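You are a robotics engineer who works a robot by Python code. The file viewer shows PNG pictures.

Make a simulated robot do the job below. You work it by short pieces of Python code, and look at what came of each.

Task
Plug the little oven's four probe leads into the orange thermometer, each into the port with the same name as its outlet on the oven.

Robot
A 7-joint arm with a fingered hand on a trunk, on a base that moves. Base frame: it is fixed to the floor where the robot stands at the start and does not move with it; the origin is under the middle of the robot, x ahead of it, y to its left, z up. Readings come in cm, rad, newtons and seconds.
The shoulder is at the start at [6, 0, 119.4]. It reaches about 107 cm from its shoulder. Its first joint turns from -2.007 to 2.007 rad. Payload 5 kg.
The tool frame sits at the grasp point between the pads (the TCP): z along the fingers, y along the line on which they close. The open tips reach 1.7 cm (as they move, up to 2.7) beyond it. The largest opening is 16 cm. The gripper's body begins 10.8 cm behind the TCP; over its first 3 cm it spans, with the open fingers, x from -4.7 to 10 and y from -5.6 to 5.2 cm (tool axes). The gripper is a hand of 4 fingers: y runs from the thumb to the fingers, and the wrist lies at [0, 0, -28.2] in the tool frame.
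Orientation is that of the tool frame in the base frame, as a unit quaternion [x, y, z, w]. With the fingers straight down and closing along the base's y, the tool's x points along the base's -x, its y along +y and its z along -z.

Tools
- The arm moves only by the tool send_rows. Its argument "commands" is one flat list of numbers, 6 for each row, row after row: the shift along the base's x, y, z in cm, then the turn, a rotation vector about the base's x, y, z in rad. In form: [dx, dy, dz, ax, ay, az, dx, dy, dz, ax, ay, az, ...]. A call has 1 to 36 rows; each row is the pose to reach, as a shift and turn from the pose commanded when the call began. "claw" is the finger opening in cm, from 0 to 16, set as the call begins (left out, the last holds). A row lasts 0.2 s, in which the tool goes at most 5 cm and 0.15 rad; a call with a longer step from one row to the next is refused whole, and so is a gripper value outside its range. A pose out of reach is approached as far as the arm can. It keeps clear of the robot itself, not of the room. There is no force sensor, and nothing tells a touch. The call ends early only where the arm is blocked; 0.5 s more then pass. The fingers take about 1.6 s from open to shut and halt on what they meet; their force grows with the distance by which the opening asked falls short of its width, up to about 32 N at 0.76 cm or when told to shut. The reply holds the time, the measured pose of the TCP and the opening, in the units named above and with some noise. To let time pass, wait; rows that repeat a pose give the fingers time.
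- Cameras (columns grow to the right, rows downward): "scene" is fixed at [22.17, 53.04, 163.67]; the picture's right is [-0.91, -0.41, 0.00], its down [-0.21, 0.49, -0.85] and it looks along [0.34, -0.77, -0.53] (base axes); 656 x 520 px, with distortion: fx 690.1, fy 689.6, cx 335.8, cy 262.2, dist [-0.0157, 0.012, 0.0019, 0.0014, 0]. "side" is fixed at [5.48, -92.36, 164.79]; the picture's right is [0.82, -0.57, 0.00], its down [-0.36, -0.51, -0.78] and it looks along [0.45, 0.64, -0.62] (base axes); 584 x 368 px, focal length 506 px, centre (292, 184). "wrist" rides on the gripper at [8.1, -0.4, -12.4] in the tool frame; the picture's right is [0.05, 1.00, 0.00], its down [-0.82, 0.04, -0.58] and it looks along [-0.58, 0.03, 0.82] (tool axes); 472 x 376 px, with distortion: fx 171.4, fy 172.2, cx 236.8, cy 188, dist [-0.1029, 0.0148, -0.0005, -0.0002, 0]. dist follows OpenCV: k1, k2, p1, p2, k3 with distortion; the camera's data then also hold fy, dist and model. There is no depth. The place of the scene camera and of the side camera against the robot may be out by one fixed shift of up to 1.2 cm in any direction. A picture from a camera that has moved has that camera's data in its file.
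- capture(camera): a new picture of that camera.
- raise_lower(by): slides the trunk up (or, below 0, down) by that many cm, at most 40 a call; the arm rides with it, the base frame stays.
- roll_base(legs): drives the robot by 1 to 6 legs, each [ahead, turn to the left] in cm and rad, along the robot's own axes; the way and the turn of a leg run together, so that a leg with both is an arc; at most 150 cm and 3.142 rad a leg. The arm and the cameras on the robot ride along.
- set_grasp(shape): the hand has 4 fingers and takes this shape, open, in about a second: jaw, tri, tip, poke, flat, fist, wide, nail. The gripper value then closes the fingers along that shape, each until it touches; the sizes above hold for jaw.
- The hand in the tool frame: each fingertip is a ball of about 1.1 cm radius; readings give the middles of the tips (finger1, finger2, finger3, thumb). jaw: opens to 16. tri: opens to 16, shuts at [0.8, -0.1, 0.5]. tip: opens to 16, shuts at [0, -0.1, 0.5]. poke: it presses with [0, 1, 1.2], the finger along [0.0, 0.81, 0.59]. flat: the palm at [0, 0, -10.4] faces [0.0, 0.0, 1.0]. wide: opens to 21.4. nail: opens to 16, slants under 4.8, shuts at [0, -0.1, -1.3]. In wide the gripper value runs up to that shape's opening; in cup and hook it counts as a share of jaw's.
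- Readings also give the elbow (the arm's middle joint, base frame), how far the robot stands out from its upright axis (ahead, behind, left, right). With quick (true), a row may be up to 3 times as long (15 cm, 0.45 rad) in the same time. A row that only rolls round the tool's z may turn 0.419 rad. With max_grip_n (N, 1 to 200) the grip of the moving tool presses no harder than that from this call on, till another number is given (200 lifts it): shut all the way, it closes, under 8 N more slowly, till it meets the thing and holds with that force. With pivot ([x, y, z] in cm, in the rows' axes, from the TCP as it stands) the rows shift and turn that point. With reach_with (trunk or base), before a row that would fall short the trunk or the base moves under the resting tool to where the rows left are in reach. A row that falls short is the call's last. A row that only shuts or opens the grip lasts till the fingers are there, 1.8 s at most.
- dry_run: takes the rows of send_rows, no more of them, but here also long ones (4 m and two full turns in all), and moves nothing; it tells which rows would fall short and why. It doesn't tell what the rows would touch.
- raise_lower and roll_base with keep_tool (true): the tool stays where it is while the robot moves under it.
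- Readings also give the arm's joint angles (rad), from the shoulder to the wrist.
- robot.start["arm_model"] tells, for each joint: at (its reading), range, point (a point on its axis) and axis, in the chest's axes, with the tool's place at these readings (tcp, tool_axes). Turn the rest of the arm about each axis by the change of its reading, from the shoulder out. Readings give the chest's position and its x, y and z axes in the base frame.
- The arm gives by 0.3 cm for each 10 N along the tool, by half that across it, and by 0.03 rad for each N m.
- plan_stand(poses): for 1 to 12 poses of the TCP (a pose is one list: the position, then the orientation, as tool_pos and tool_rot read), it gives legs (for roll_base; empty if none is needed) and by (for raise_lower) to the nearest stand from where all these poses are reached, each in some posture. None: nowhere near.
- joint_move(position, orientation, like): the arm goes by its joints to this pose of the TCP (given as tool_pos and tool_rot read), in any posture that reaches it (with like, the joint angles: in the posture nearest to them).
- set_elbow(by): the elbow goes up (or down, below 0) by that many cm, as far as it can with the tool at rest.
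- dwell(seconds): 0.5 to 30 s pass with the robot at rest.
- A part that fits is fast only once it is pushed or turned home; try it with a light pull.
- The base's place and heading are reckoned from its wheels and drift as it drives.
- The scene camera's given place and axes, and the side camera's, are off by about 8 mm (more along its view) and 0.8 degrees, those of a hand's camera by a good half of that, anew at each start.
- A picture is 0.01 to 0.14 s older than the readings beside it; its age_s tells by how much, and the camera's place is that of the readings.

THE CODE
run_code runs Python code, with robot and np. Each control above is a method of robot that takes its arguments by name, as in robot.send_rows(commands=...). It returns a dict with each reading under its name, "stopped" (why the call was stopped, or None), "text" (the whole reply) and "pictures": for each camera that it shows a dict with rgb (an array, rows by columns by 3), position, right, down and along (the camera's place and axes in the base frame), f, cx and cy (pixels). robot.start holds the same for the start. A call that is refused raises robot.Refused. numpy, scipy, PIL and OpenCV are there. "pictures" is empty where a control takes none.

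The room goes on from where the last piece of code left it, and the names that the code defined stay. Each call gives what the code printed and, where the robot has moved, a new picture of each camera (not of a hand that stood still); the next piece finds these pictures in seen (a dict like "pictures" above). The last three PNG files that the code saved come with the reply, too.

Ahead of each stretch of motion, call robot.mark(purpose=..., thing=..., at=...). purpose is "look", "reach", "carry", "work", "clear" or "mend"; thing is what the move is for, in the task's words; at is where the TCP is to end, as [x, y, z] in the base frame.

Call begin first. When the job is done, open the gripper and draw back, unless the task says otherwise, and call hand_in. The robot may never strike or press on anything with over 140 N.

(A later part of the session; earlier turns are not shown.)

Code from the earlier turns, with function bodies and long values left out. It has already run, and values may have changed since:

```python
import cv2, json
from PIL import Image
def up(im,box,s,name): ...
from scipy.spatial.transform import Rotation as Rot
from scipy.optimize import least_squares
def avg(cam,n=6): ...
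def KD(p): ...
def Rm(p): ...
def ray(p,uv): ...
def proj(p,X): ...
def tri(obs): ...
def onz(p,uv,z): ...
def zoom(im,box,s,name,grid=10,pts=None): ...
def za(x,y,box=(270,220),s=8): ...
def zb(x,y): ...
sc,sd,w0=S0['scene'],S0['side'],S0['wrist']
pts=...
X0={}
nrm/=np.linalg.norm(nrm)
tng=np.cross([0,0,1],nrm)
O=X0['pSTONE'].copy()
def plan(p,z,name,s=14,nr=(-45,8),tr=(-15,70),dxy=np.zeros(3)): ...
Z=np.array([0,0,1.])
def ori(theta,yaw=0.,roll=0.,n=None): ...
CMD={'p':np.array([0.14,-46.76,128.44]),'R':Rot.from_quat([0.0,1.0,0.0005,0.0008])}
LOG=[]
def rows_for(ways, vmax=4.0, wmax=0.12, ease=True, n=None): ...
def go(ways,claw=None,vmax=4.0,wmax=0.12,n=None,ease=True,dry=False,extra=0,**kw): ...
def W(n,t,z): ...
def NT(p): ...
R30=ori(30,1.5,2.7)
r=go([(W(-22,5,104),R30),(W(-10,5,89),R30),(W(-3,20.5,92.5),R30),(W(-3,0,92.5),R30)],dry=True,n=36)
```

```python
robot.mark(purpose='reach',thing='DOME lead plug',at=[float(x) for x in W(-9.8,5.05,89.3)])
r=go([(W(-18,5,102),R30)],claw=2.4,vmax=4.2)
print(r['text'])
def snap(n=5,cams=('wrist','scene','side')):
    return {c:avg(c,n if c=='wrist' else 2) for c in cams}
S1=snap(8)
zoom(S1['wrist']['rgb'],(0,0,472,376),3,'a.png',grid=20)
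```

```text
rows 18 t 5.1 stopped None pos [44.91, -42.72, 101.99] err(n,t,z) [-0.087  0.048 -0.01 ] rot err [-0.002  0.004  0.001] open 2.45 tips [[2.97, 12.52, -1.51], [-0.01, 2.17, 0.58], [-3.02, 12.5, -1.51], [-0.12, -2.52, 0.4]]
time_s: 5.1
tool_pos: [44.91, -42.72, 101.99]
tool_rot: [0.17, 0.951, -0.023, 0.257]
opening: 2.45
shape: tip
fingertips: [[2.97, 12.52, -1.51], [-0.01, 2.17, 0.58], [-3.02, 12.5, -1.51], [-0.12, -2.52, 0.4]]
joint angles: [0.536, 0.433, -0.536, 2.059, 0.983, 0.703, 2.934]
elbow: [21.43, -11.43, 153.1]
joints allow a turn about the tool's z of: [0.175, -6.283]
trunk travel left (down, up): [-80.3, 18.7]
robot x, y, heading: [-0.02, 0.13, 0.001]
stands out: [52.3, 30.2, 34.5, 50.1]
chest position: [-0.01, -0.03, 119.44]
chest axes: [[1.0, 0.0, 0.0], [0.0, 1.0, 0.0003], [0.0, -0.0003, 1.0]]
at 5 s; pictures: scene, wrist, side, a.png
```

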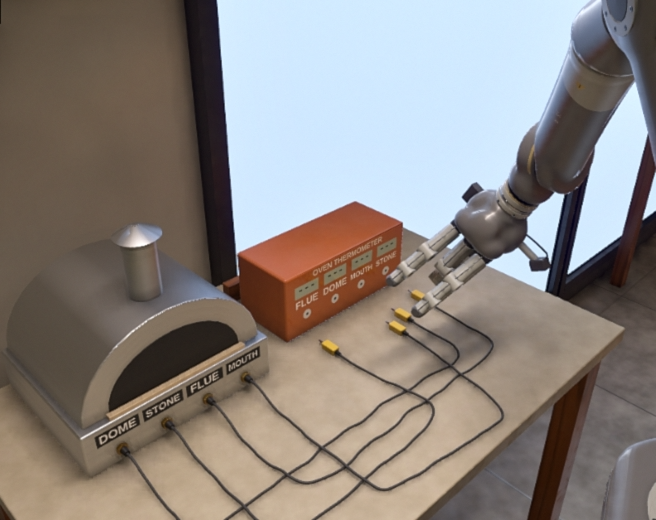

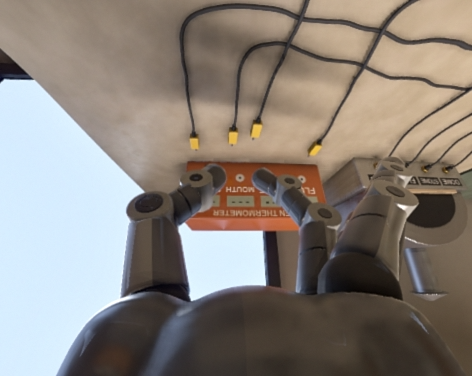

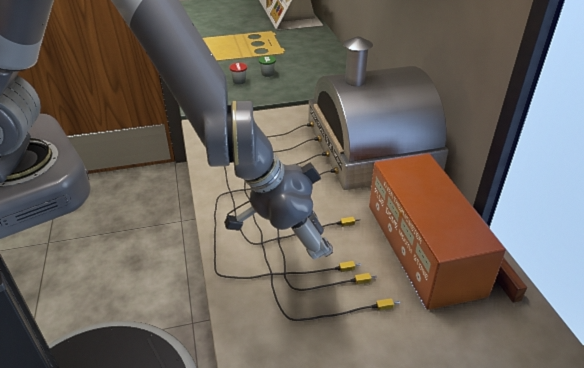

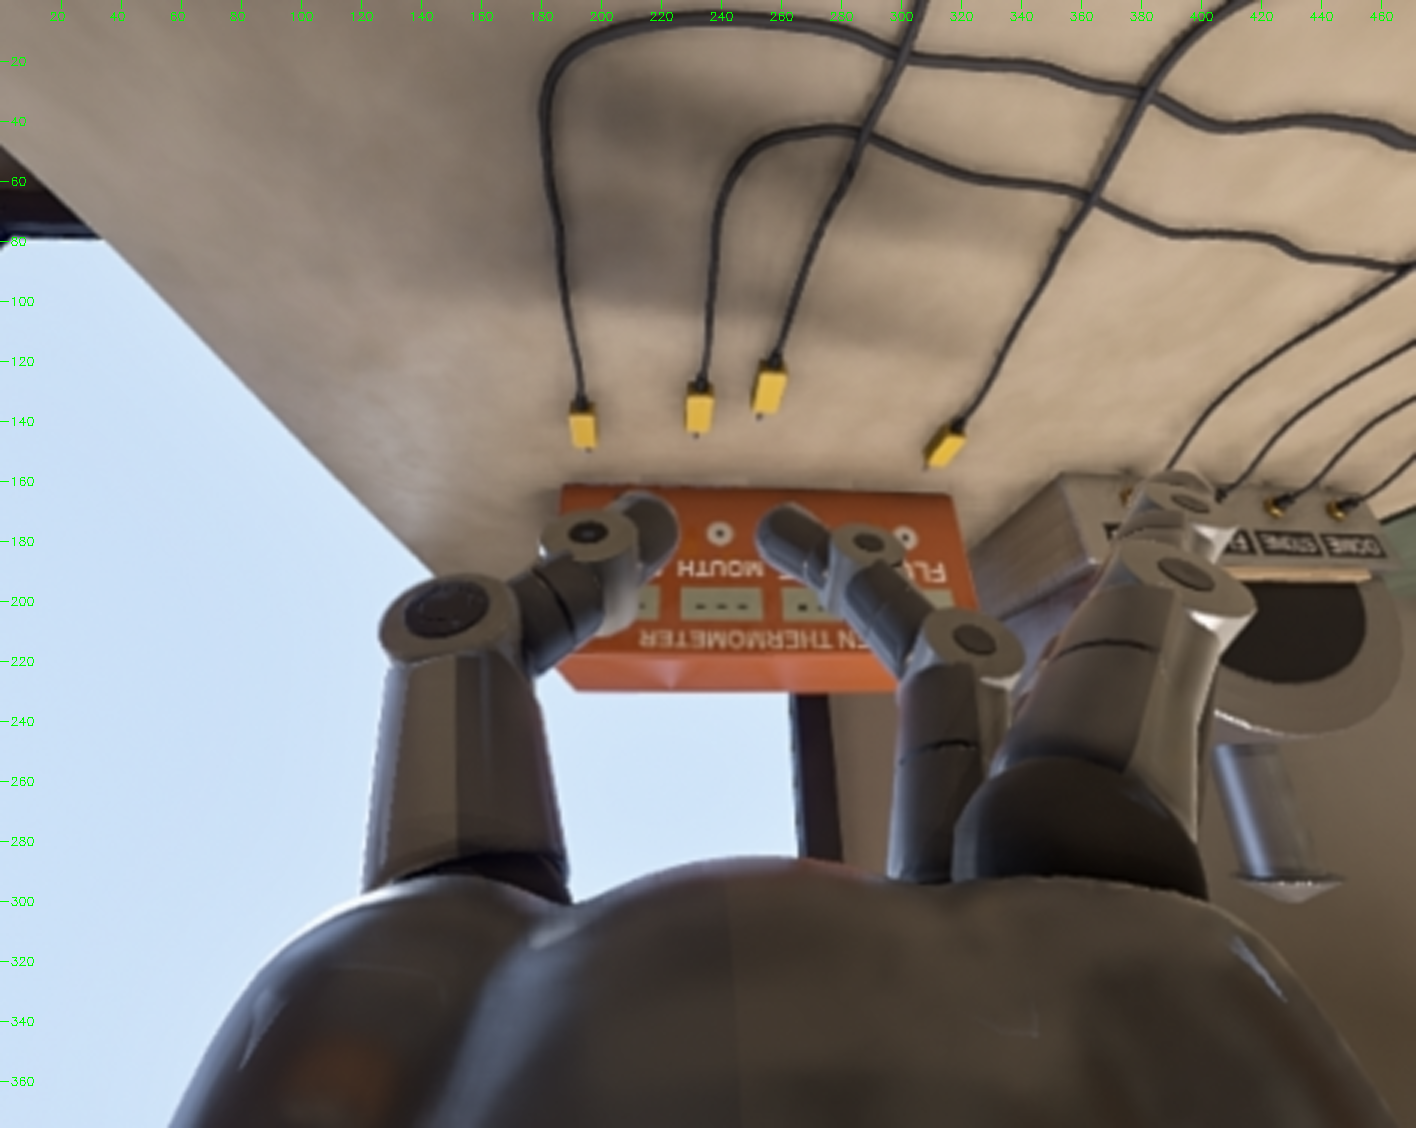

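```python
zoom(S1['wrist']['rgb'],(175,110,335,235),8,'a.png',grid=10)
def tips_world(r):
    R=Rot.from_quat(r['tool_rot']); return np.array(r['tool_pos'])+R.apply(np.array(r['fingertips']))
tw=tips_world(r)
zoom(S1['scene']['rgb'],(370,170,560,340),7,'b.png',pts=proj(sc,tw))
zoom(S1['side']['rgb'],(215,150,385,290),8,'c.png',pts=proj(sd,tw))
print(S1['wrist']['r'], proj(S1['wrist'],tw))
print({k:v for k,v in S1['wrist'].items() if k not in('rgb','ims','r')})
```

```text
{'stopped': None, 'taken': ''} [[395.572 169.8  ]
 [260.732 180.808]
 [361.866 223.007]
 [208.638 180.693]]
{'position': array([ 32.04, -38.92, 108.63]), 'right': array([0.292, 0.956, 0.019]), 'down': array([ 0.395, -0.139,  0.908]), 'along': array([ 0.871, -0.258, -0.419]), 'f': 171.4, 'cx': 236.8, 'cy': 188.0, 'fy': 172.2, 'dist': array([-0.103,  0.015, -0.001, -0.   ,  0.   ]), 'model': 'radial', 'age_s': 0.1}
at 5 s; pictures: a.png, b.png, c.png
```

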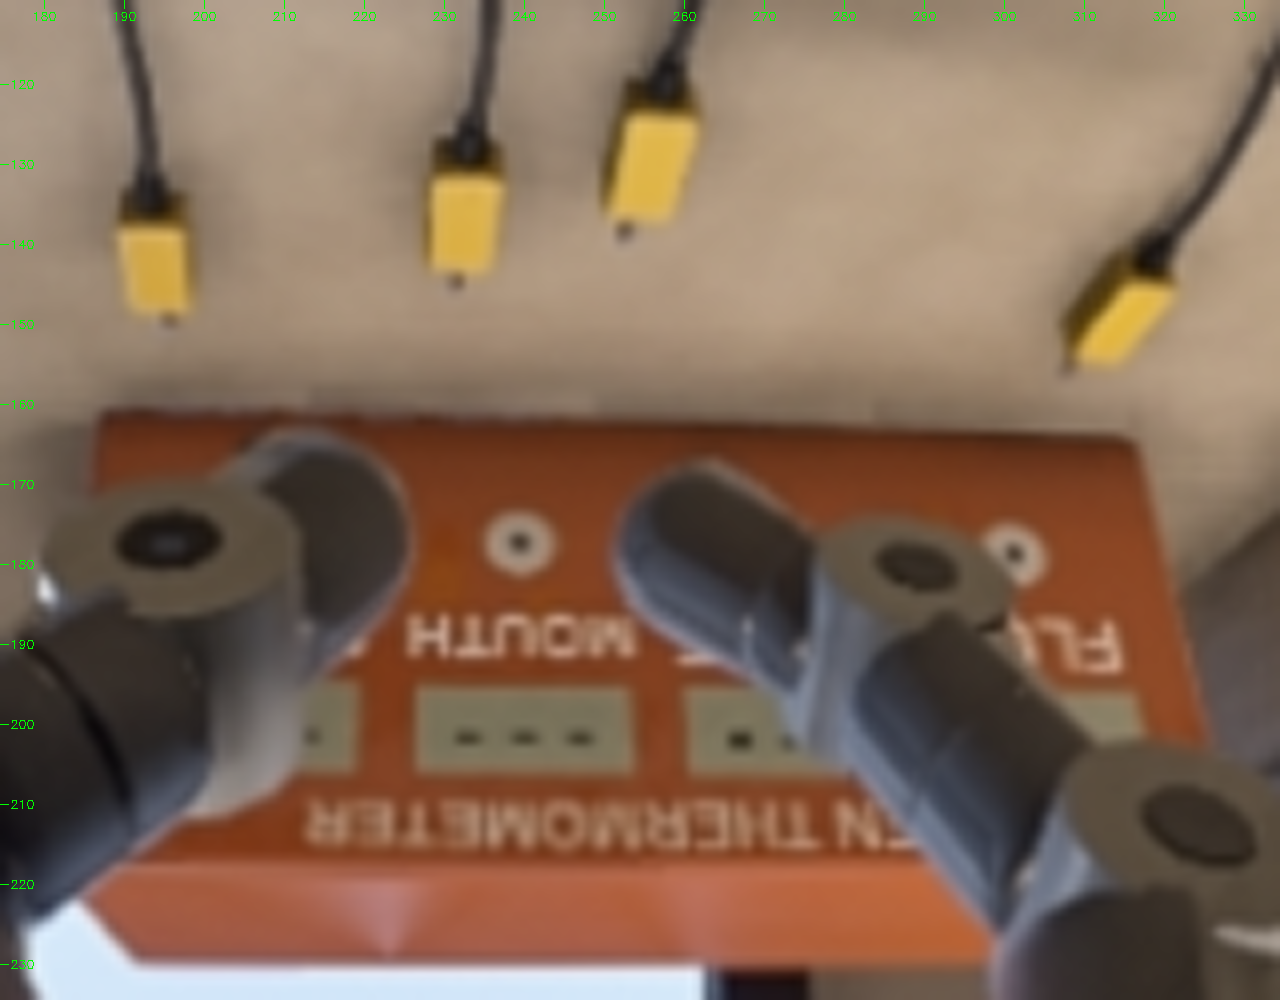

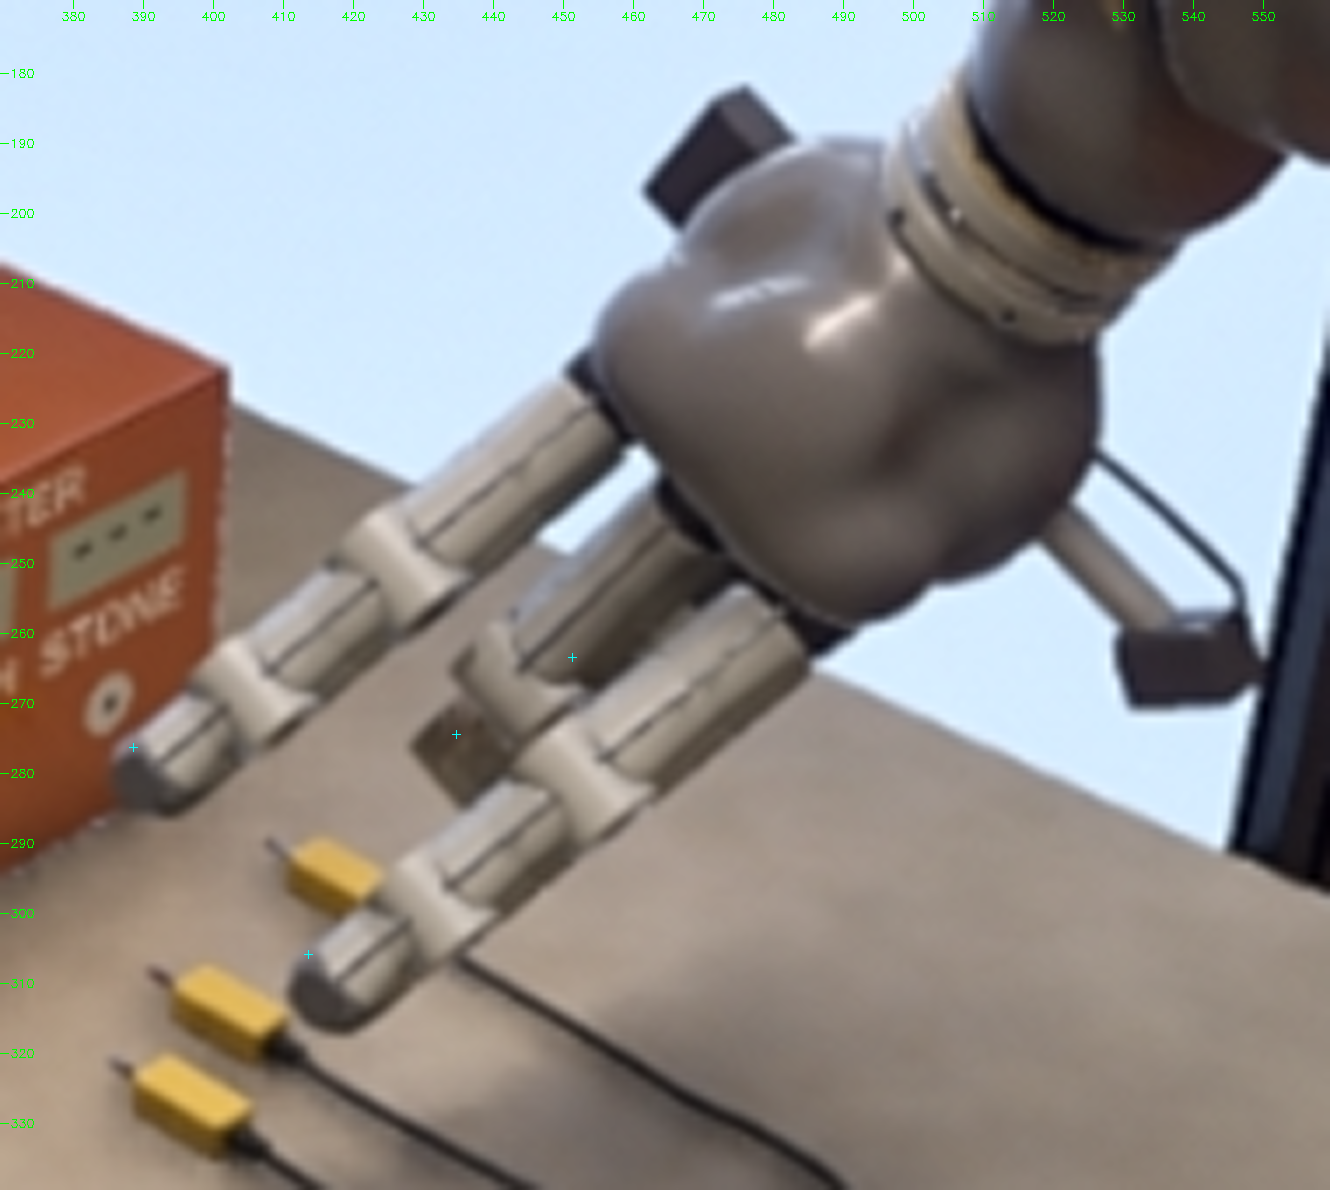

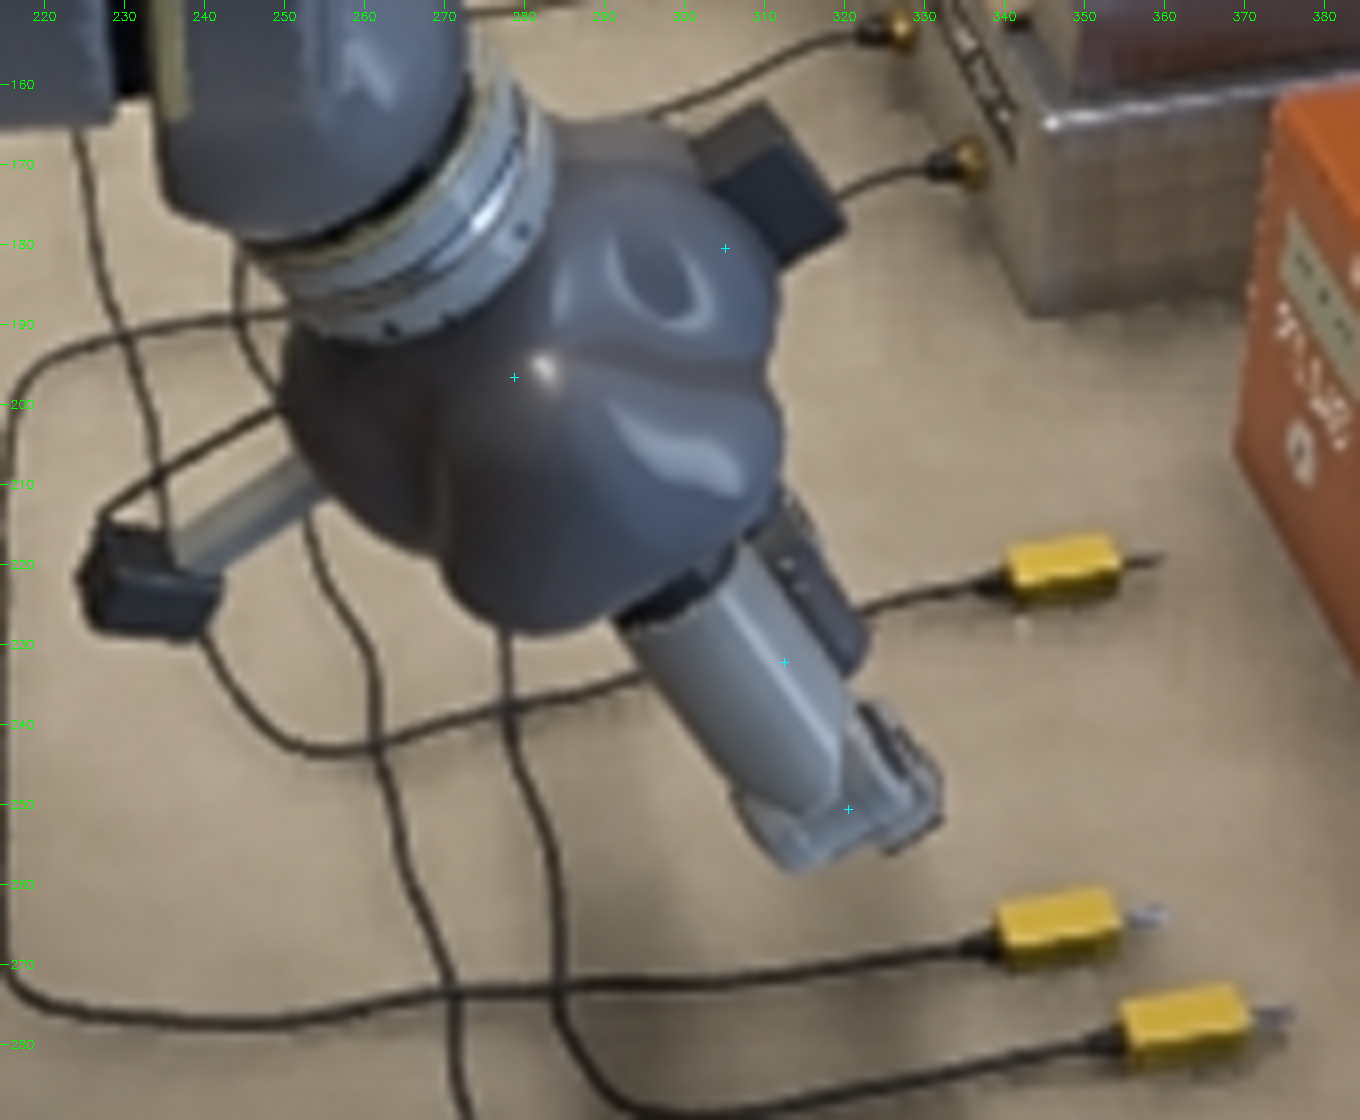

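```python
from scipy.ndimage import gaussian_filter
def raygrid(p,box,ss=5):
    x0,y0,x1,y1=box
    u=x0-.5+(np.arange((x1-x0)*ss)+.5)/ss; v=y0-.5+(np.arange((y1-y0)*ss)+.5)/ss
    U,V=np.meshgrid(u,v); K,D=KD(p)
    n=cv2.undistortPointsIter(np.stack([U.ravel(),V.ravel()],1)[:,None],K,D,None,None,(3,30,1e-8))[:,0]
    return np.c_[n,np.ones(len(n))].reshape(U.shape+(3,))   # camera frame
def down(m,ss,sig):
    m=cv2.GaussianBlur(m.astype(np.float32),(0,0),sig*ss)
    h,w=m.shape; return m.reshape(h//ss,ss,w//ss,ss).mean((1,3))
def hit_box(o,d,h):
    inv=1/np.where(np.abs(d)<1e-9,1e-9,d)
    t1=(-h-o)*inv;t2=(h-o)*inv
    tn=np.minimum(t1,t2);tf=np.maximum(t1,t2)
    t=tn.max(-1);ok=t<tf.min(-1)
    return np.where(ok,t,np.inf),tn.argmax(-1)
def hit_rod(o,d,x0,x1,r0,r1):
    # approximate: closest approach of ray to x axis segment, via stacked spheres
    best=np.full(d.shape[:-1],np.inf);dd=(d*d).sum(-1)
    for a in np.linspace(0,1,9):
        c=np.array([x0+(x1-x0)*a,0,0])-o; r=r0+(r1-r0)*a
        b=d@c; disc=b*b-dd*(c@c-r*r)
        best=np.minimum(best,np.where(disc>0,(b-np.sqrt(np.maximum(disc,0)))/dd,np.inf))
    return best
DIM=dict(L=3.0,W=1.5,H=1.1,pin=1.3,pr=0.16,rl=1.0,rr=0.4)
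def plug_layers(p,G,c,R,dim,ss,sig):
    o=R.T@(p['position']-c); d=G@(Rm(p)@R)
    h=np.array([dim['L'],dim['W'],dim['H']])/2
    t,f=hit_box(o,d,h)
    tp=hit_rod(o,d,h[0],h[0]+dim['pin']-dim['pr'],dim['pr'],dim['pr'])
    tr=np.minimum(hit_rod(o,d,-h[0],-h[0]-dim['rl']+.25,dim['rr'],0.27),hit_rod(o,d,-h[0]-dim['rl'],-h[0]-dim['rl']-1.2,.19,.19))
    T=np.stack([t,tp,tr]);k=T.argmin(0);hit=np.isfinite(T.min(0))
    L=[hit&(k==0)&(f==i) for i in range(3)]+[hit&(k==1),hit&(k==2)]
    return [down(m,ss,sig) for m in L]
def lin_res(img,layers,mask,ret=False,order=2):
    h,w=img.shape[:2];yy,xx=np.mgrid[-1:1:h*1j,-1:1:w*1j]
    bg=1-np.sum(layers,0)
    B=[bg,bg*xx,bg*yy]+([bg*xx*xx,bg*yy*yy,bg*xx*yy] if order==2 else [])
    A=np.stack(list(layers)+B,-1)
    Am=A[mask];Y=img[mask].astype(float)
    co=np.linalg.solve(Am.T@Am+1e-3*np.eye(Am.shape[1]),Am.T@Y)
    if ret: return A@co
    return (Am@co-Y).ravel()
def Rplug(yaw,pitch=0,roll=0):
    return Rot.from_euler('ZYX',[yaw,-pitch,roll],degrees=True).as_matrix()
class PV:
    def __init__(s,p,c,R,pad=3,ss=5,sig=0.6,excl=None,grow=2.2):
        h=np.array([DIM['L'],DIM['W'],DIM['H']])/2
        P=[c+R@(h*np.array([a,b,e])) for a in(-1,1) for b in(-1,1) for e in(-1,1)]+[c+R@np.array([h[0]+DIM['pin'],0,0]),c+R@np.array([-h[0]-DIM['rl'],0,0])]
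        uv=proj(p,P);s.box=(int(uv[:,0].min())-pad,int(uv[:,1].min())-pad,int(uv[:,0].max())+pad+2,int(uv[:,1].max())+pad+2)
        x0,y0,x1,y1=s.box;s.img=p['rgb'][y0:y1,x0:x1];s.p=p;s.ss=ss;s.sig=sig;s.G=raygrid(p,s.box,ss)
        m=np.sum(plug_layers(p,s.G,c,R,DIM,ss,.3),0)>.3
        from scipy.ndimage import distance_transform_edt as edt
        s.mask=edt(~m)<=grow
        if excl is not None: s.mask&=~excl[y0:y1,x0:x1]
    def res(s,c,R,dim=None,ret=False):
        return lin_res(s.img,plug_layers(s.p,s.G,c,R,dim or DIM,s.ss,s.sig),s.mask,ret,order=1)
def gn(f,x0,steps,it=10,c=12.,verbose=False):
    x=np.array(x0,float);steps=np.array(steps,float)
    cost=lambda r:np.sum(np.log1p((r/c)**2))
    r=f(x)
    for k in range(it):
        J=np.stack([(f(x+np.eye(len(x))[i]*steps[i])-f(x-np.eye(len(x))[i]*steps[i]))/2 for i in range(len(x))],1)
        w=1/(1+(r/c)**2)
        H=J.T@(J*w[:,None]);dx=-np.linalg.solve(H+1e-4*np.trace(H)/len(x)*np.eye(len(x)),J.T@(w*r))*steps
        best=None
        for a in (2,1,.5,.2):
            r2=f(x+a*dx)
            if best is None or cost(r2)<best[0]: best=(cost(r2),a,r2)
        if best[0]>=cost(r): break
        x=x+best[1]*dx;r=best[2]
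        if np.all(np.abs(best[1]*dx)<.1*steps):break
    return x,np.sqrt(np.mean(r*r))
def show(pairs,name,s=12):
    ims=[np.vstack([cv2.resize(np.clip(a,0,255).astype(np.uint8),None,fx=s,fy=s,interpolation=cv2.INTER_CUBIC) for a in pr]) for pr in pairs]
    H=max(i.shape[0] for i in ims)
    Image.fromarray(np.hstack([np.pad(i,((0,H-i.shape[0]),(0,6),(0,0))) for i in ims])).save(name)
import time;t0=time.time()
w1=S1['wrist']
guess={'A':[za(482,1003),zb(182,281),za(1122,322,(175,110))],'B':[za(1019,849),zb(178,638),za(652,168,(175,110))],'C':[za(1062,746),zb(305,735),za(465,224,(175,110))],'D':[za(1191,597),zb(481,943),za(155,270,(175,110))]}
views=[];pairs=[]
for k in 'ABCD':
    for p,uv in zip([sc,sd,w1],guess[k]):
        c=onz(p,uv,88.85)-Z*.55
        pv=PV(p,c,Rplug(-23))
        x,e=gn(lambda x:pv.res(np.array([x[0],x[1],88.3]),Rplug(x[2])),[c[0],c[1],-23],[.04,.04,1.5],it=6)
        views.append([k,pv,x]);print(k,x,round(e,1))
print(time.time()-t0)
show([(pv.img,pv.res(np.array([x[0],x[1],88.3]),Rplug(x[2]),ret=True)) for k,pv,x in views[:6]],'a.png',8)
```

```text
A [ 60.704 -31.339 -25.685] 12.9
A [ 62.8   -31.504 -21.394] 11.0
A [ 61.541 -31.813 -21.147] 10.4
B [ 52.005 -41.19  -24.932] 13.7
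B [ 54.207 -41.678 -21.036] 11.6
B [ 53.167 -41.752 -22.121] 8.8
C [ 52.423 -45.304 -25.893] 12.0
C [ 54.709 -45.925 -22.486] 11.1
C [ 53.562 -45.876 -23.084] 8.2
D [ 51.562 -52.204 -27.075] 10.4
D [ 53.922 -53.004 -22.07 ] 11.2
D [ 52.77  -52.787 -25.14 ] 7.6
7.367701530456543
at 5 s; pictures: a.png
```

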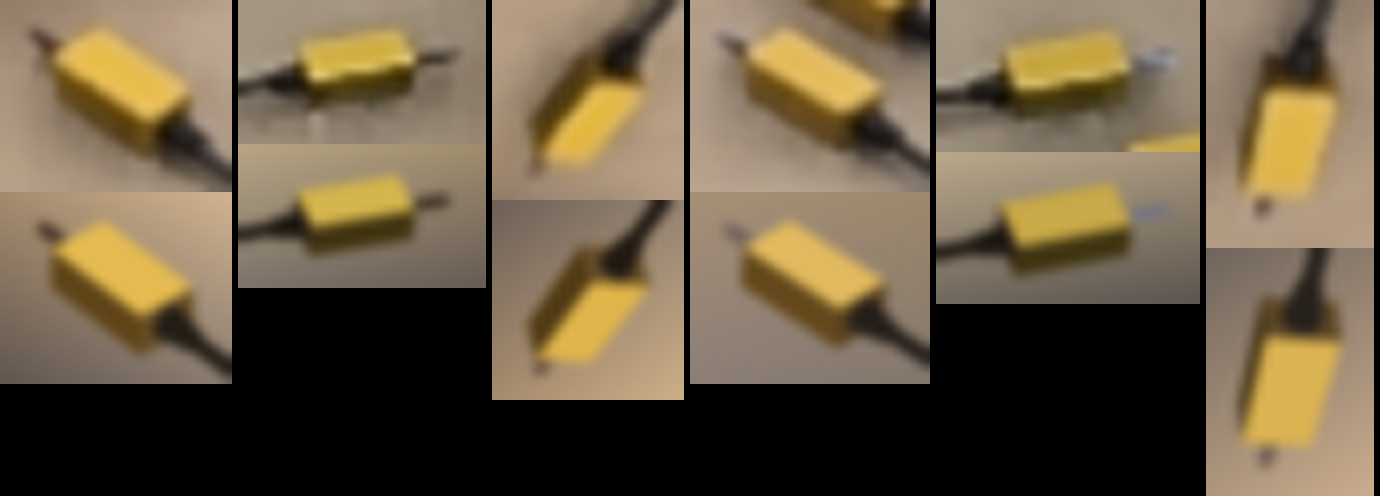

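```python
t0=time.time()
for v in views: v[1].sig=0.45
keys=['L','W','H','pin','pr']
for rep in range(2):
    def f(x):
        d=dict(DIM);d.update(zip(keys,x))
        return np.concatenate([pv.res(np.array([y[0],y[1],88.3]),Rplug(y[2]),d) for k,pv,y in views])
    x,e=gn(f,[DIM[k] for k in keys],[.05,.05,.05,.08,.03],it=3);DIM.update(zip(keys,x));print(x,e)
    for v in views:
        pv=v[1]
        v[2],e=gn(lambda x:pv.res(np.array([x[0],x[1],88.3]),Rplug(x[2])),v[2],[.04,.04,1.5],it=3)
for ci in range(3):
    def f(x):
        d=dict(DIM);d.update(zip(keys,x))
        return np.concatenate([pv.res(np.array([y[0],y[1],88.3]),Rplug(y[2]),d) for k,pv,y in views[ci::3]])
    print(ci,gn(f,[DIM[k] for k in keys],[.05,.05,.05,.08,.03],it=3))
for k,pv,x in views: print(k,x)
print(time.time()-t0)
show([(pv.img,pv.res(np.array([x[0],x[1],88.3]),Rplug(x[2]),ret=True)) for k,pv,x in views[6:]],'a.png',8)
```

```text
[3.022 1.42  1.131 1.325 0.129] 10.948090522427774
[3.03  1.398 1.152 1.311 0.138] 10.70951790152591
0 (array([3.039, 1.344, 1.176, 1.402, 0.138]), np.float64(11.693552303024262))
1 (array([3.066, 1.426, 1.182, 1.293, 0.152]), np.float64(10.79947094515933))
2 (array([3.003, 1.392, 1.13 , 1.303, 0.155]), np.float64(8.71421734391375))
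A [ 60.701 -31.305 -25.166]
A [ 62.801 -31.523 -21.793]
A [ 61.525 -31.84  -21.881]
B [ 52.012 -41.152 -24.083]
B [ 54.199 -41.721 -21.889]
B [ 53.146 -41.775 -22.378]
C [ 52.407 -45.251 -25.238]
C [ 54.705 -45.945 -22.91 ]
C [ 53.563 -45.888 -23.166]
D [ 51.582 -52.168 -26.294]
D [ 53.913 -53.039 -22.922]
D [ 52.768 -52.788 -25.134]
36.671873331069946
at 5 s; pictures: a.png
```

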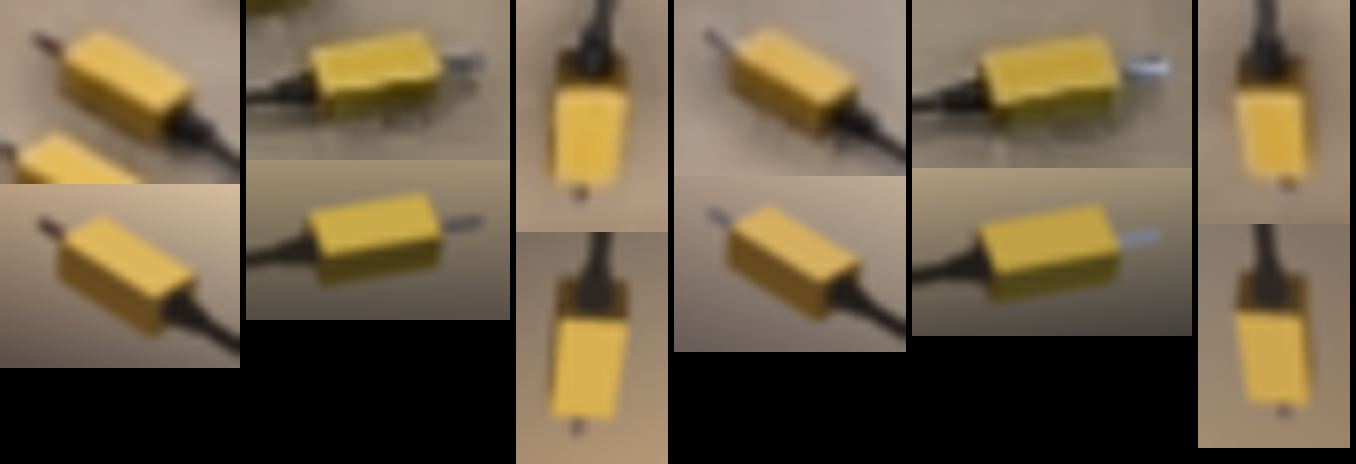

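```python
DIM.update(L=3.0,W=1.4,H=1.17,pin=1.35,pr=0.16)
def fit_face(p,uv,kind,X,excl=None,free=False,sig=0.45,rad=None):
    # fits ring or display on the face plane through the ray at uv nearest X; returns pixel centre
    o,d=ray(p,uv); c=o+d*((X-o)@nrm)/(d@nrm)
    hw,hh=(1.35,1.35) if kind=='ring' else (3.2,1.5)
    q=proj(p,[c+a*hw*tng+b*hh*Z for a in(-1,1) for b in(-1,1)])
    box=(int(q[:,0].min())-1,int(q[:,1].min())-1,int(q[:,0].max())+3,int(q[:,1].max())+3)
    G=raygrid(p,box,6)@Rm(p); s=((c-o)@nrm)/(G@nrm); Q=o+G*s[...,None]-c; T=Q@tng;H=Q[...,2]
    img=p['rgb'][box[1]:box[3],box[0]:box[2]]
    if kind=='ring': mask=down(np.hypot(T,H)<1.35,6,.1)>.5
    else: mask=down((abs(T)<3.2)&(abs(H)<1.45),6,.1)>.5
    if excl is not None: mask&=~excl[box[1]:box[3],box[0]:box[2]]
    def lay(x):
        if kind=='ring':
            r=np.hypot(T-x[0],H-x[1]); a,b=(x[2],x[3]) if free else (rad or (0.9,0.23))
            return [down((r<a)&(r>=b),6,sig),down(r<b,6,sig)]
        a,b=(x[2],x[3]) if free else (2.8,1.13)
        return [down((abs(T-x[0])<a)&(abs(H-x[1])<b),6,sig)]
    x0=[0,0]+(([.9,.23] if kind=='ring' else [2.8,1.13]) if free else [])
    x,e=gn(lambda x:lin_res(img,lay(x),mask,order=1),x0,[.04]*len(x0),it=8)
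    return proj(p,c+x[0]*tng+x[1]*Z)[0],x,e
names=['FLUE','DOME','MOUTH','STONE']
OBS=[]  # (camkey, pic, point name, uv, sigma)
def zw(x,y): return za(x,y,(185,195),12)
w0pts={'pFLUE':zw(827,700),'pDOME':zw(680,662),'pMOUTH':zw(526,620),'pSTONE':zw(367,578),'d1':zw(838,820),'d2':zw(683,776),'d3':zw(521,734),'d4':zw(352,692)}
for i,nm in enumerate(names):
    for ck,p,j in(('scene',sc,0),('side',sd,1),('wrist',w0,2)):
        for key,kind in(('p'+nm,'ring'),('d%d'%(i+1),'disp')):
            uv=pts[key][j] if j<2 else w0pts[key]
            u,x,e=fit_face(p,uv,kind,X0[key],free=(j==0))
            print(ck,key,u,x,round(e,1)); OBS.append((ck,p,key,u,.15 if j==0 else .2))
z1=lambda x,y:za(x,y,(175,110))
for key,kind,uv in(('pMOUTH','ring',z1(520,543)),('d3','disp',z1(524,731))):
    u,x,e=fit_face(w1,uv,kind,X0[key],free=True);print(key,u,x,e);OBS.append(('wrist',w1,key,u,.15))
OBS.append(('wrist',w1,'pFLUE',np.array(z1(1014,554)),.3))
for i,(k,pv,x) in enumerate(views):
    OBS.append((['scene','side','wrist'][i%3],pv.p,k+'0',proj(pv.p,[x[0],x[1],88.3])[0],.2))
zoom(w1['rgb'],(270,0,472,190),6,'a.png',grid=10)
zoom(sc['rgb'],(220,350,520,510),4,'b.png',grid=10)
zoom(sd['rgb'],(200,110,350,300),6,'c.png',grid=10)
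```

```text
scene pFLUE [306.737 313.149] [ 0.003 -0.004  0.945  0.272] 3.7
scene d1 [306.337 288.381] [-0.073 -0.247  2.803  1.217] 8.8
side pFLUE [377.159 206.058] [-0.062  0.107] 5.8
side d1 [379.717 187.194] [ 0.725 -0.221] 7.2
wrist pFLUE [253.476 252.866] [0.033 0.01 ] 2.8
wrist d1 [254.345 262.27 ] [ 0.032 -0.308] 5.3
scene pDOME [334.593 297.866] [-0.024 -0.01   0.946  0.291] 3.1
scene d2 [334.783 273.488] [-0.04  -0.257  2.808  1.214] 8.5
side pDOME [389.463 227.111] [-0.035  0.036] 6.1
side d2 [392.432 208.006] [ 0.052 -0.144] 7.5
wrist pDOME [241.368 249.867] [0.108 0.085] 3.6
wrist d2 [241.579 259.275] [0.084 0.036] 5.8
scene pMOUTH [360.633 283.476] [-0.037 -0.012  0.949  0.279] 3.7
scene d3 [361.416 259.611] [-0.018 -0.251  2.743  1.209] 7.6
side pMOUTH [403.008 250.488] [-0.055  0.025] 5.0
side d3 [406.582 231.14 ] [ 0.05  -0.243] 7.4
wrist pMOUTH [228.323 246.274] [-0.003  0.062] 3.2
wrist d3 [228.146 255.98 ] [0.12  0.132] 4.9
scene pSTONE [385.086 270.028] [-0.028 -0.048  0.954  0.268] 3.5
scene d4 [386.366 246.675] [-0.048 -0.255  2.775  1.211] 7.1
side pSTONE [417.948 276.343] [-0.02   0.031] 4.7
side d4 [422.314 256.801] [ 0.02  -0.287] 7.4
wrist pSTONE [215.013 242.864] [-0.023  0.12 ] 2.6
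wrist d4 [214.003 252.378] [0.09  0.084] 3.9
pMOUTH [239.498 177.384] [-0.001  0.002  0.916  0.28 ] 3.1977438056423435
d3 [240.131 200.675] [ 0.027 -0.042  2.692  1.146] 7.2204696924023
at 5 s; pictures: a.png, b.png, c.png
```

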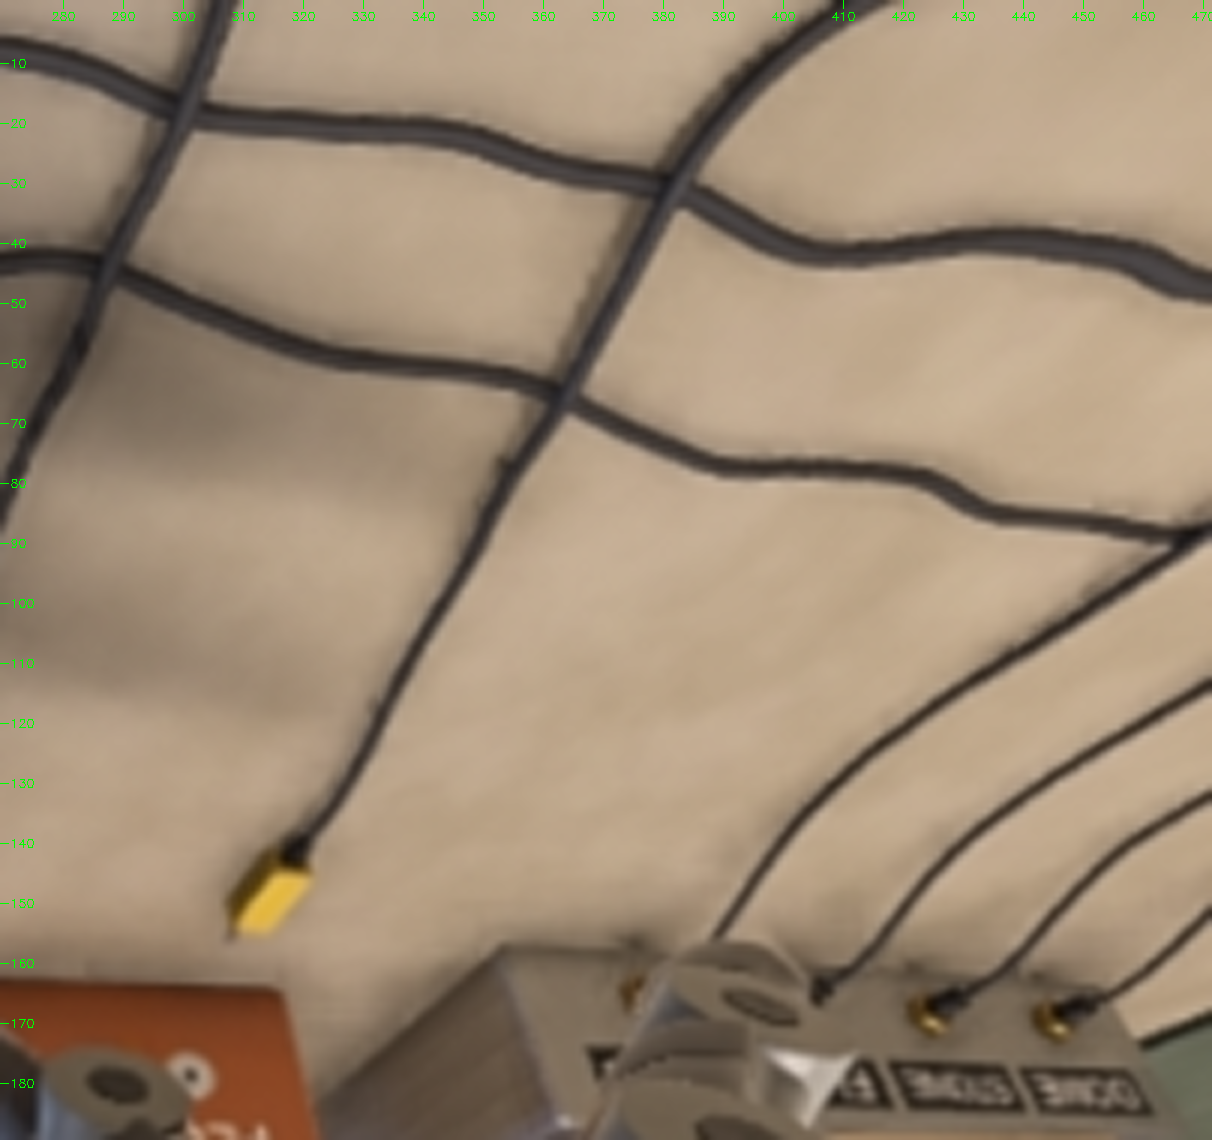

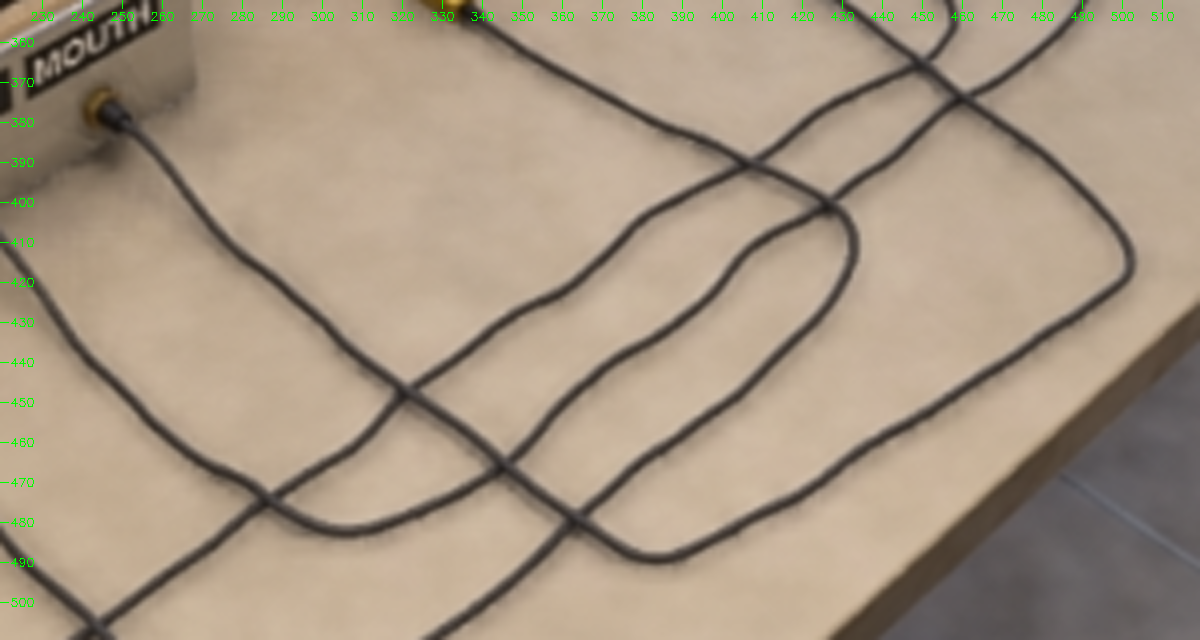

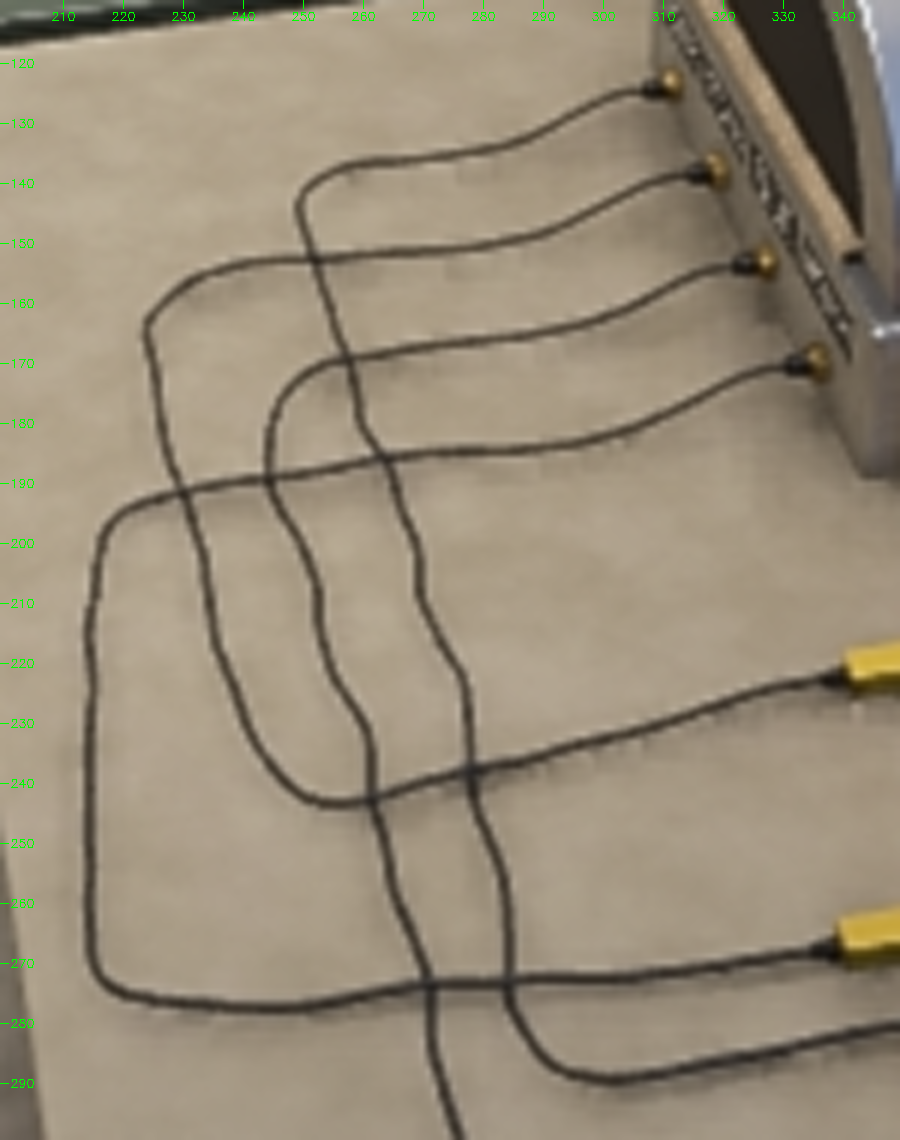

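```python
OBS=[o for o in OBS if not(o[0]=='side' and o[2]=='d1')]
A_=lambda x,y:za(x,y,(270,0),6);B_=lambda x,y:za(x,y,(220,350),4);C_=lambda x,y:za(x,y,(200,110),6)
cr={'x1':(A_(110,271),B_(922,65),C_(509,984),zw(869,195)),'x2':(A_(188,113),B_(963,97),C_(430,986),zw(917,150)),
'x3':(A_(565,397),B_(750,163),C_(472,772),zw(1088,290)),'x4':(A_(676,191),B_(829,205),C_(372,799),zw(1133,220)),
'x5':(A_(1188,541),B_(405,391),C_(386,459),None),'x6':(None,B_(505,464),C_(270,479),None),'x7':(None,B_(577,519),C_(185,494),None),'x8':(None,B_(270,499),C_(348,359),None),'x9':(None,B_(97,627),C_(314,259),None)}
for k,v in cr.items():
    for uv,(ck,p) in zip(v,(('wrist',w1),('scene',sc),('side',sd),('wrist',w0))):
        if uv is not None: OBS.append((ck,p,k,np.array(uv),.6))
FIX={}
FIX['f1a']=tw[0];FIX['f3a']=tw[2];FIX['f2a']=tw[1];FIX['tha']=tw[3]
OBS+= [('scene',sc,'f1a',np.array(za(340,985,(370,170),7)),1.5),('scene',sc,'f3a',np.array(za(163,772,(370,170),7)),1.5),
       ('wrist',w1,'f2a',np.array([262.3,177.7]),1.2),('wrist',w1,'tha',np.array([211.7,177.0]),1.2)]
CAL={c:np.zeros(6) for c in('scene','side','wrist')}
def cal(p,ck,x=None):
    x=CAL[ck] if x is None else x
    R=Rm(p);q=dict(p)
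    q['position']=p['position']+R.T@x[:3]
    R2=Rot.from_rotvec(x[3:]).as_matrix()@R
    q['right'],q['down'],q['along']=R2
    return q
MOD=dict(O=X0['pSTONE'].copy(),psi=np.arctan2(nrm[1],nrm[0]),s=6.84,dz=5.3,zt=87.75)
PT={k+'0':X0[k+'top']-Z*.55 for k in 'ABCD'}
for k in cr: PT[k]=onz(sd,cr[k][2],88.1)
def ba(verbose=True,ztprior=None):
    global nrm,tng,O
    pk=sorted({o[2] for o in OBS if o[2] in PT})
    x0=np.r_[CAL['scene'],CAL['side'],CAL['wrist'],MOD['O'],MOD['psi'],MOD['s'],MOD['dz'],MOD['zt'],np.concatenate([PT[k] for k in pk])]
    groups={}
    for o in OBS: groups.setdefault(id(o[1]),[]).append(o)
    def unpack(x):
        C={'scene':x[:6],'side':x[6:12],'wrist':x[12:18]};O_=x[18:21];psi,s,dz,zt=x[21:25]
        t=np.array([-np.sin(psi),np.cos(psi),0]);P=dict(FIX)
        for i,nm in enumerate(names):
            P['p'+nm]=O_+(3-i)*s*t;P['d%d'%(i+1)]=P['p'+nm]+dz*Z
        for i,k in enumerate(pk):P[k]=x[25+3*i:28+3*i]
        return C,P,zt
    def f(x,rep=False):
        C,P,zt=unpack(x);r=[]
        for g in groups.values():
            q=cal(g[0][1],g[0][0],C[g[0][0]]);uv=proj(q,[P[o[2]] for o in g])
            e=uv-np.array([o[3] for o in g]);r.append((e/np.array([o[4] for o in g])[:,None]).ravel())
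            if rep: print(g[0][0],' '.join('%s(%.1f,%.1f)'%(o[2],*ee) for o,ee in zip(g,e)))
        for c in('scene','side'): r+=[C[c][:3]/.8,C[c][3:]/np.radians(.6)]
        r+=[C['wrist'][:3]/.35,C['wrist'][3:]/np.radians(.4)]
        for k in pk:
            if k[0] in'ABCD': r.append([(P[k][2]-zt-DIM['H']/2)/.02])
            elif k[0]=='x': r.append([(P[k][2]-zt-.35)/.15])
        if ztprior: r.append([(zt-ztprior[0])/ztprior[1]])
        return np.concatenate(r)
    s=least_squares(f,x0,loss='soft_l1',f_scale=1.5,x_scale='jac');x=s.x
    C,P,zt=unpack(x);CAL.update({k:v.copy() for k,v in C.items()})
    MOD.update(O=x[18:21].copy(),psi=x[21],s=x[22],dz=x[23],zt=x[24]);PT.update({k:P[k].copy() for k in pk})
    O=MOD['O'];nrm=np.array([np.cos(x[21]),np.sin(x[21]),0]);tng=np.cross(Z,nrm)
    sdv=np.sqrt(np.diag(np.linalg.inv(s.jac.T@s.jac)))
    if verbose: f(x,True)
    print({k:np.r_[v[:3],np.degrees(v[3:])] for k,v in CAL.items()});print(MOD,np.degrees(x[21]),'port height',O[2]-x[24]);print('sd',sdv[12:25])
    for k in pk:
        if k[0] in 'ABCD':print(k,NT(PT[k]))
ba()
```

```text
scene pFLUE(-0.0,0.1) d1(0.0,-0.0) pDOME(-0.0,-0.0) d2(0.1,-0.0) pMOUTH(-0.0,0.0) d3(0.0,0.0) pSTONE(-0.0,-0.0) d4(-0.0,-0.0) A0(0.1,0.1) B0(0.2,-0.0) C0(0.0,-0.1) D0(0.0,0.0) x1(-0.8,-0.3) x2(-0.6,-0.1) x3(-0.4,0.0) x4(-0.6,-0.3) x5(0.2,0.4) x6(-0.1,-0.0) x7(-0.1,-0.0) x8(-0.1,0.1) x9(-0.1,0.0) f1a(0.7,0.5) f3a(0.9,0.7)
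side pFLUE(0.1,-0.0) pDOME(-0.0,-0.0) d2(0.1,0.2) pMOUTH(-0.1,-0.1) d3(-0.0,0.1) pSTONE(-0.1,-0.0) d4(-0.0,0.2) A0(0.1,-0.2) B0(0.1,-0.1) C0(-0.0,-0.0) D0(0.1,-0.1) x1(-0.8,0.0) x2(-0.5,-0.0) x3(-0.9,0.1) x4(-0.4,0.1) x5(0.0,-0.0) x6(-0.1,0.3) x7(-0.1,0.2) x8(-0.0,0.4) x9(-0.0,0.4)
wrist pFLUE(0.2,0.0) d1(0.1,0.1) pDOME(-0.1,-0.1) d2(-0.1,0.0) pMOUTH(0.1,0.1) d3(-0.1,-0.0) pSTONE(0.0,-0.1) d4(-0.1,0.0) x1(-0.2,-0.2) x2(-0.3,-0.0) x3(0.0,-0.1) x4(-0.2,0.1)
wrist pMOUTH(0.0,0.1) d3(0.0,0.1) pFLUE(0.1,0.0) A0(-0.0,-0.0) B0(0.1,-0.0) C0(0.0,-0.0) D0(-0.0,-0.1) x1(-0.1,-0.1) x2(-0.2,-0.1) x3(-0.3,0.0) x4(-0.1,-0.2) x5(-0.1,0.2) f2a(-0.5,0.1) tha(0.4,0.5)
{'scene': array([-0.884,  0.97 ,  1.272, -0.816, -0.104,  0.605]), 'side': array([-0.492,  0.435,  0.425, -0.027,  0.138, -0.106]), 'wrist': array([-0.249,  0.079, -0.757,  0.869, -0.17 ,  0.212])}
{'O': array([ 59.897, -53.787,  92.385]), 'psi': np.float64(-0.3656591822677814), 's': np.float64(6.820091325193046), 'dz': np.float64(5.1771719135391825), 'zt': np.float64(88.19050258648606)} -20.950727884148783 port height 4.194620817625051
sd [0.086 0.086 0.197 0.002 0.002 0.002 0.186 0.132 0.123 0.003 0.031 0.033 0.134]
A0 [-6.381 21.082 88.775]
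B0 [-10.706   8.63   88.77 ]
C0 [-8.781  4.899 88.771]
D0 [-6.989 -1.919 88.777]
at 5 s; pictures: none, as the robot has not moved
```

```python
PINCH=np.array([-0.06,-0.05,0.5])
def tcp_for(pinch,R): return pinch-R.apply(PINCH)
RG=ori(31,0.5,0.8)
gB=tcp_for(W(-11.55,8.72,MOD['zt']+1.13),RG)
robot.mark(purpose='reach',thing='MOUTH lead plug',at=[float(x) for x in gB])
r=go([(gB+Z*2.5-nrm*0.3,RG)],claw=2.0,vmax=3)
print(r['joint angles'])
S2=snap(8)
zoom(S2['wrist']['rgb'],(140,110,340,270),7,'a.png',grid=10)
```

```text
rows 7 t 7.0 stopped None pos [51.66, -41.3, 92.21] err(n,t,z) [ 0.002 -0.046 -0.009] rot err [-0.003  0.005 -0.003] open 1.95 tips [[2.97, 12.52, -1.51], [-0.04, 1.92, 0.64], [-3.02, 12.5, -1.51], [-0.02, -2.25, 0.34]]
[0.524, 0.658, -0.384, 2.004, 1.454, 0.517, 2.702]
at 7 s; pictures: scene, wrist, side, a.png
```

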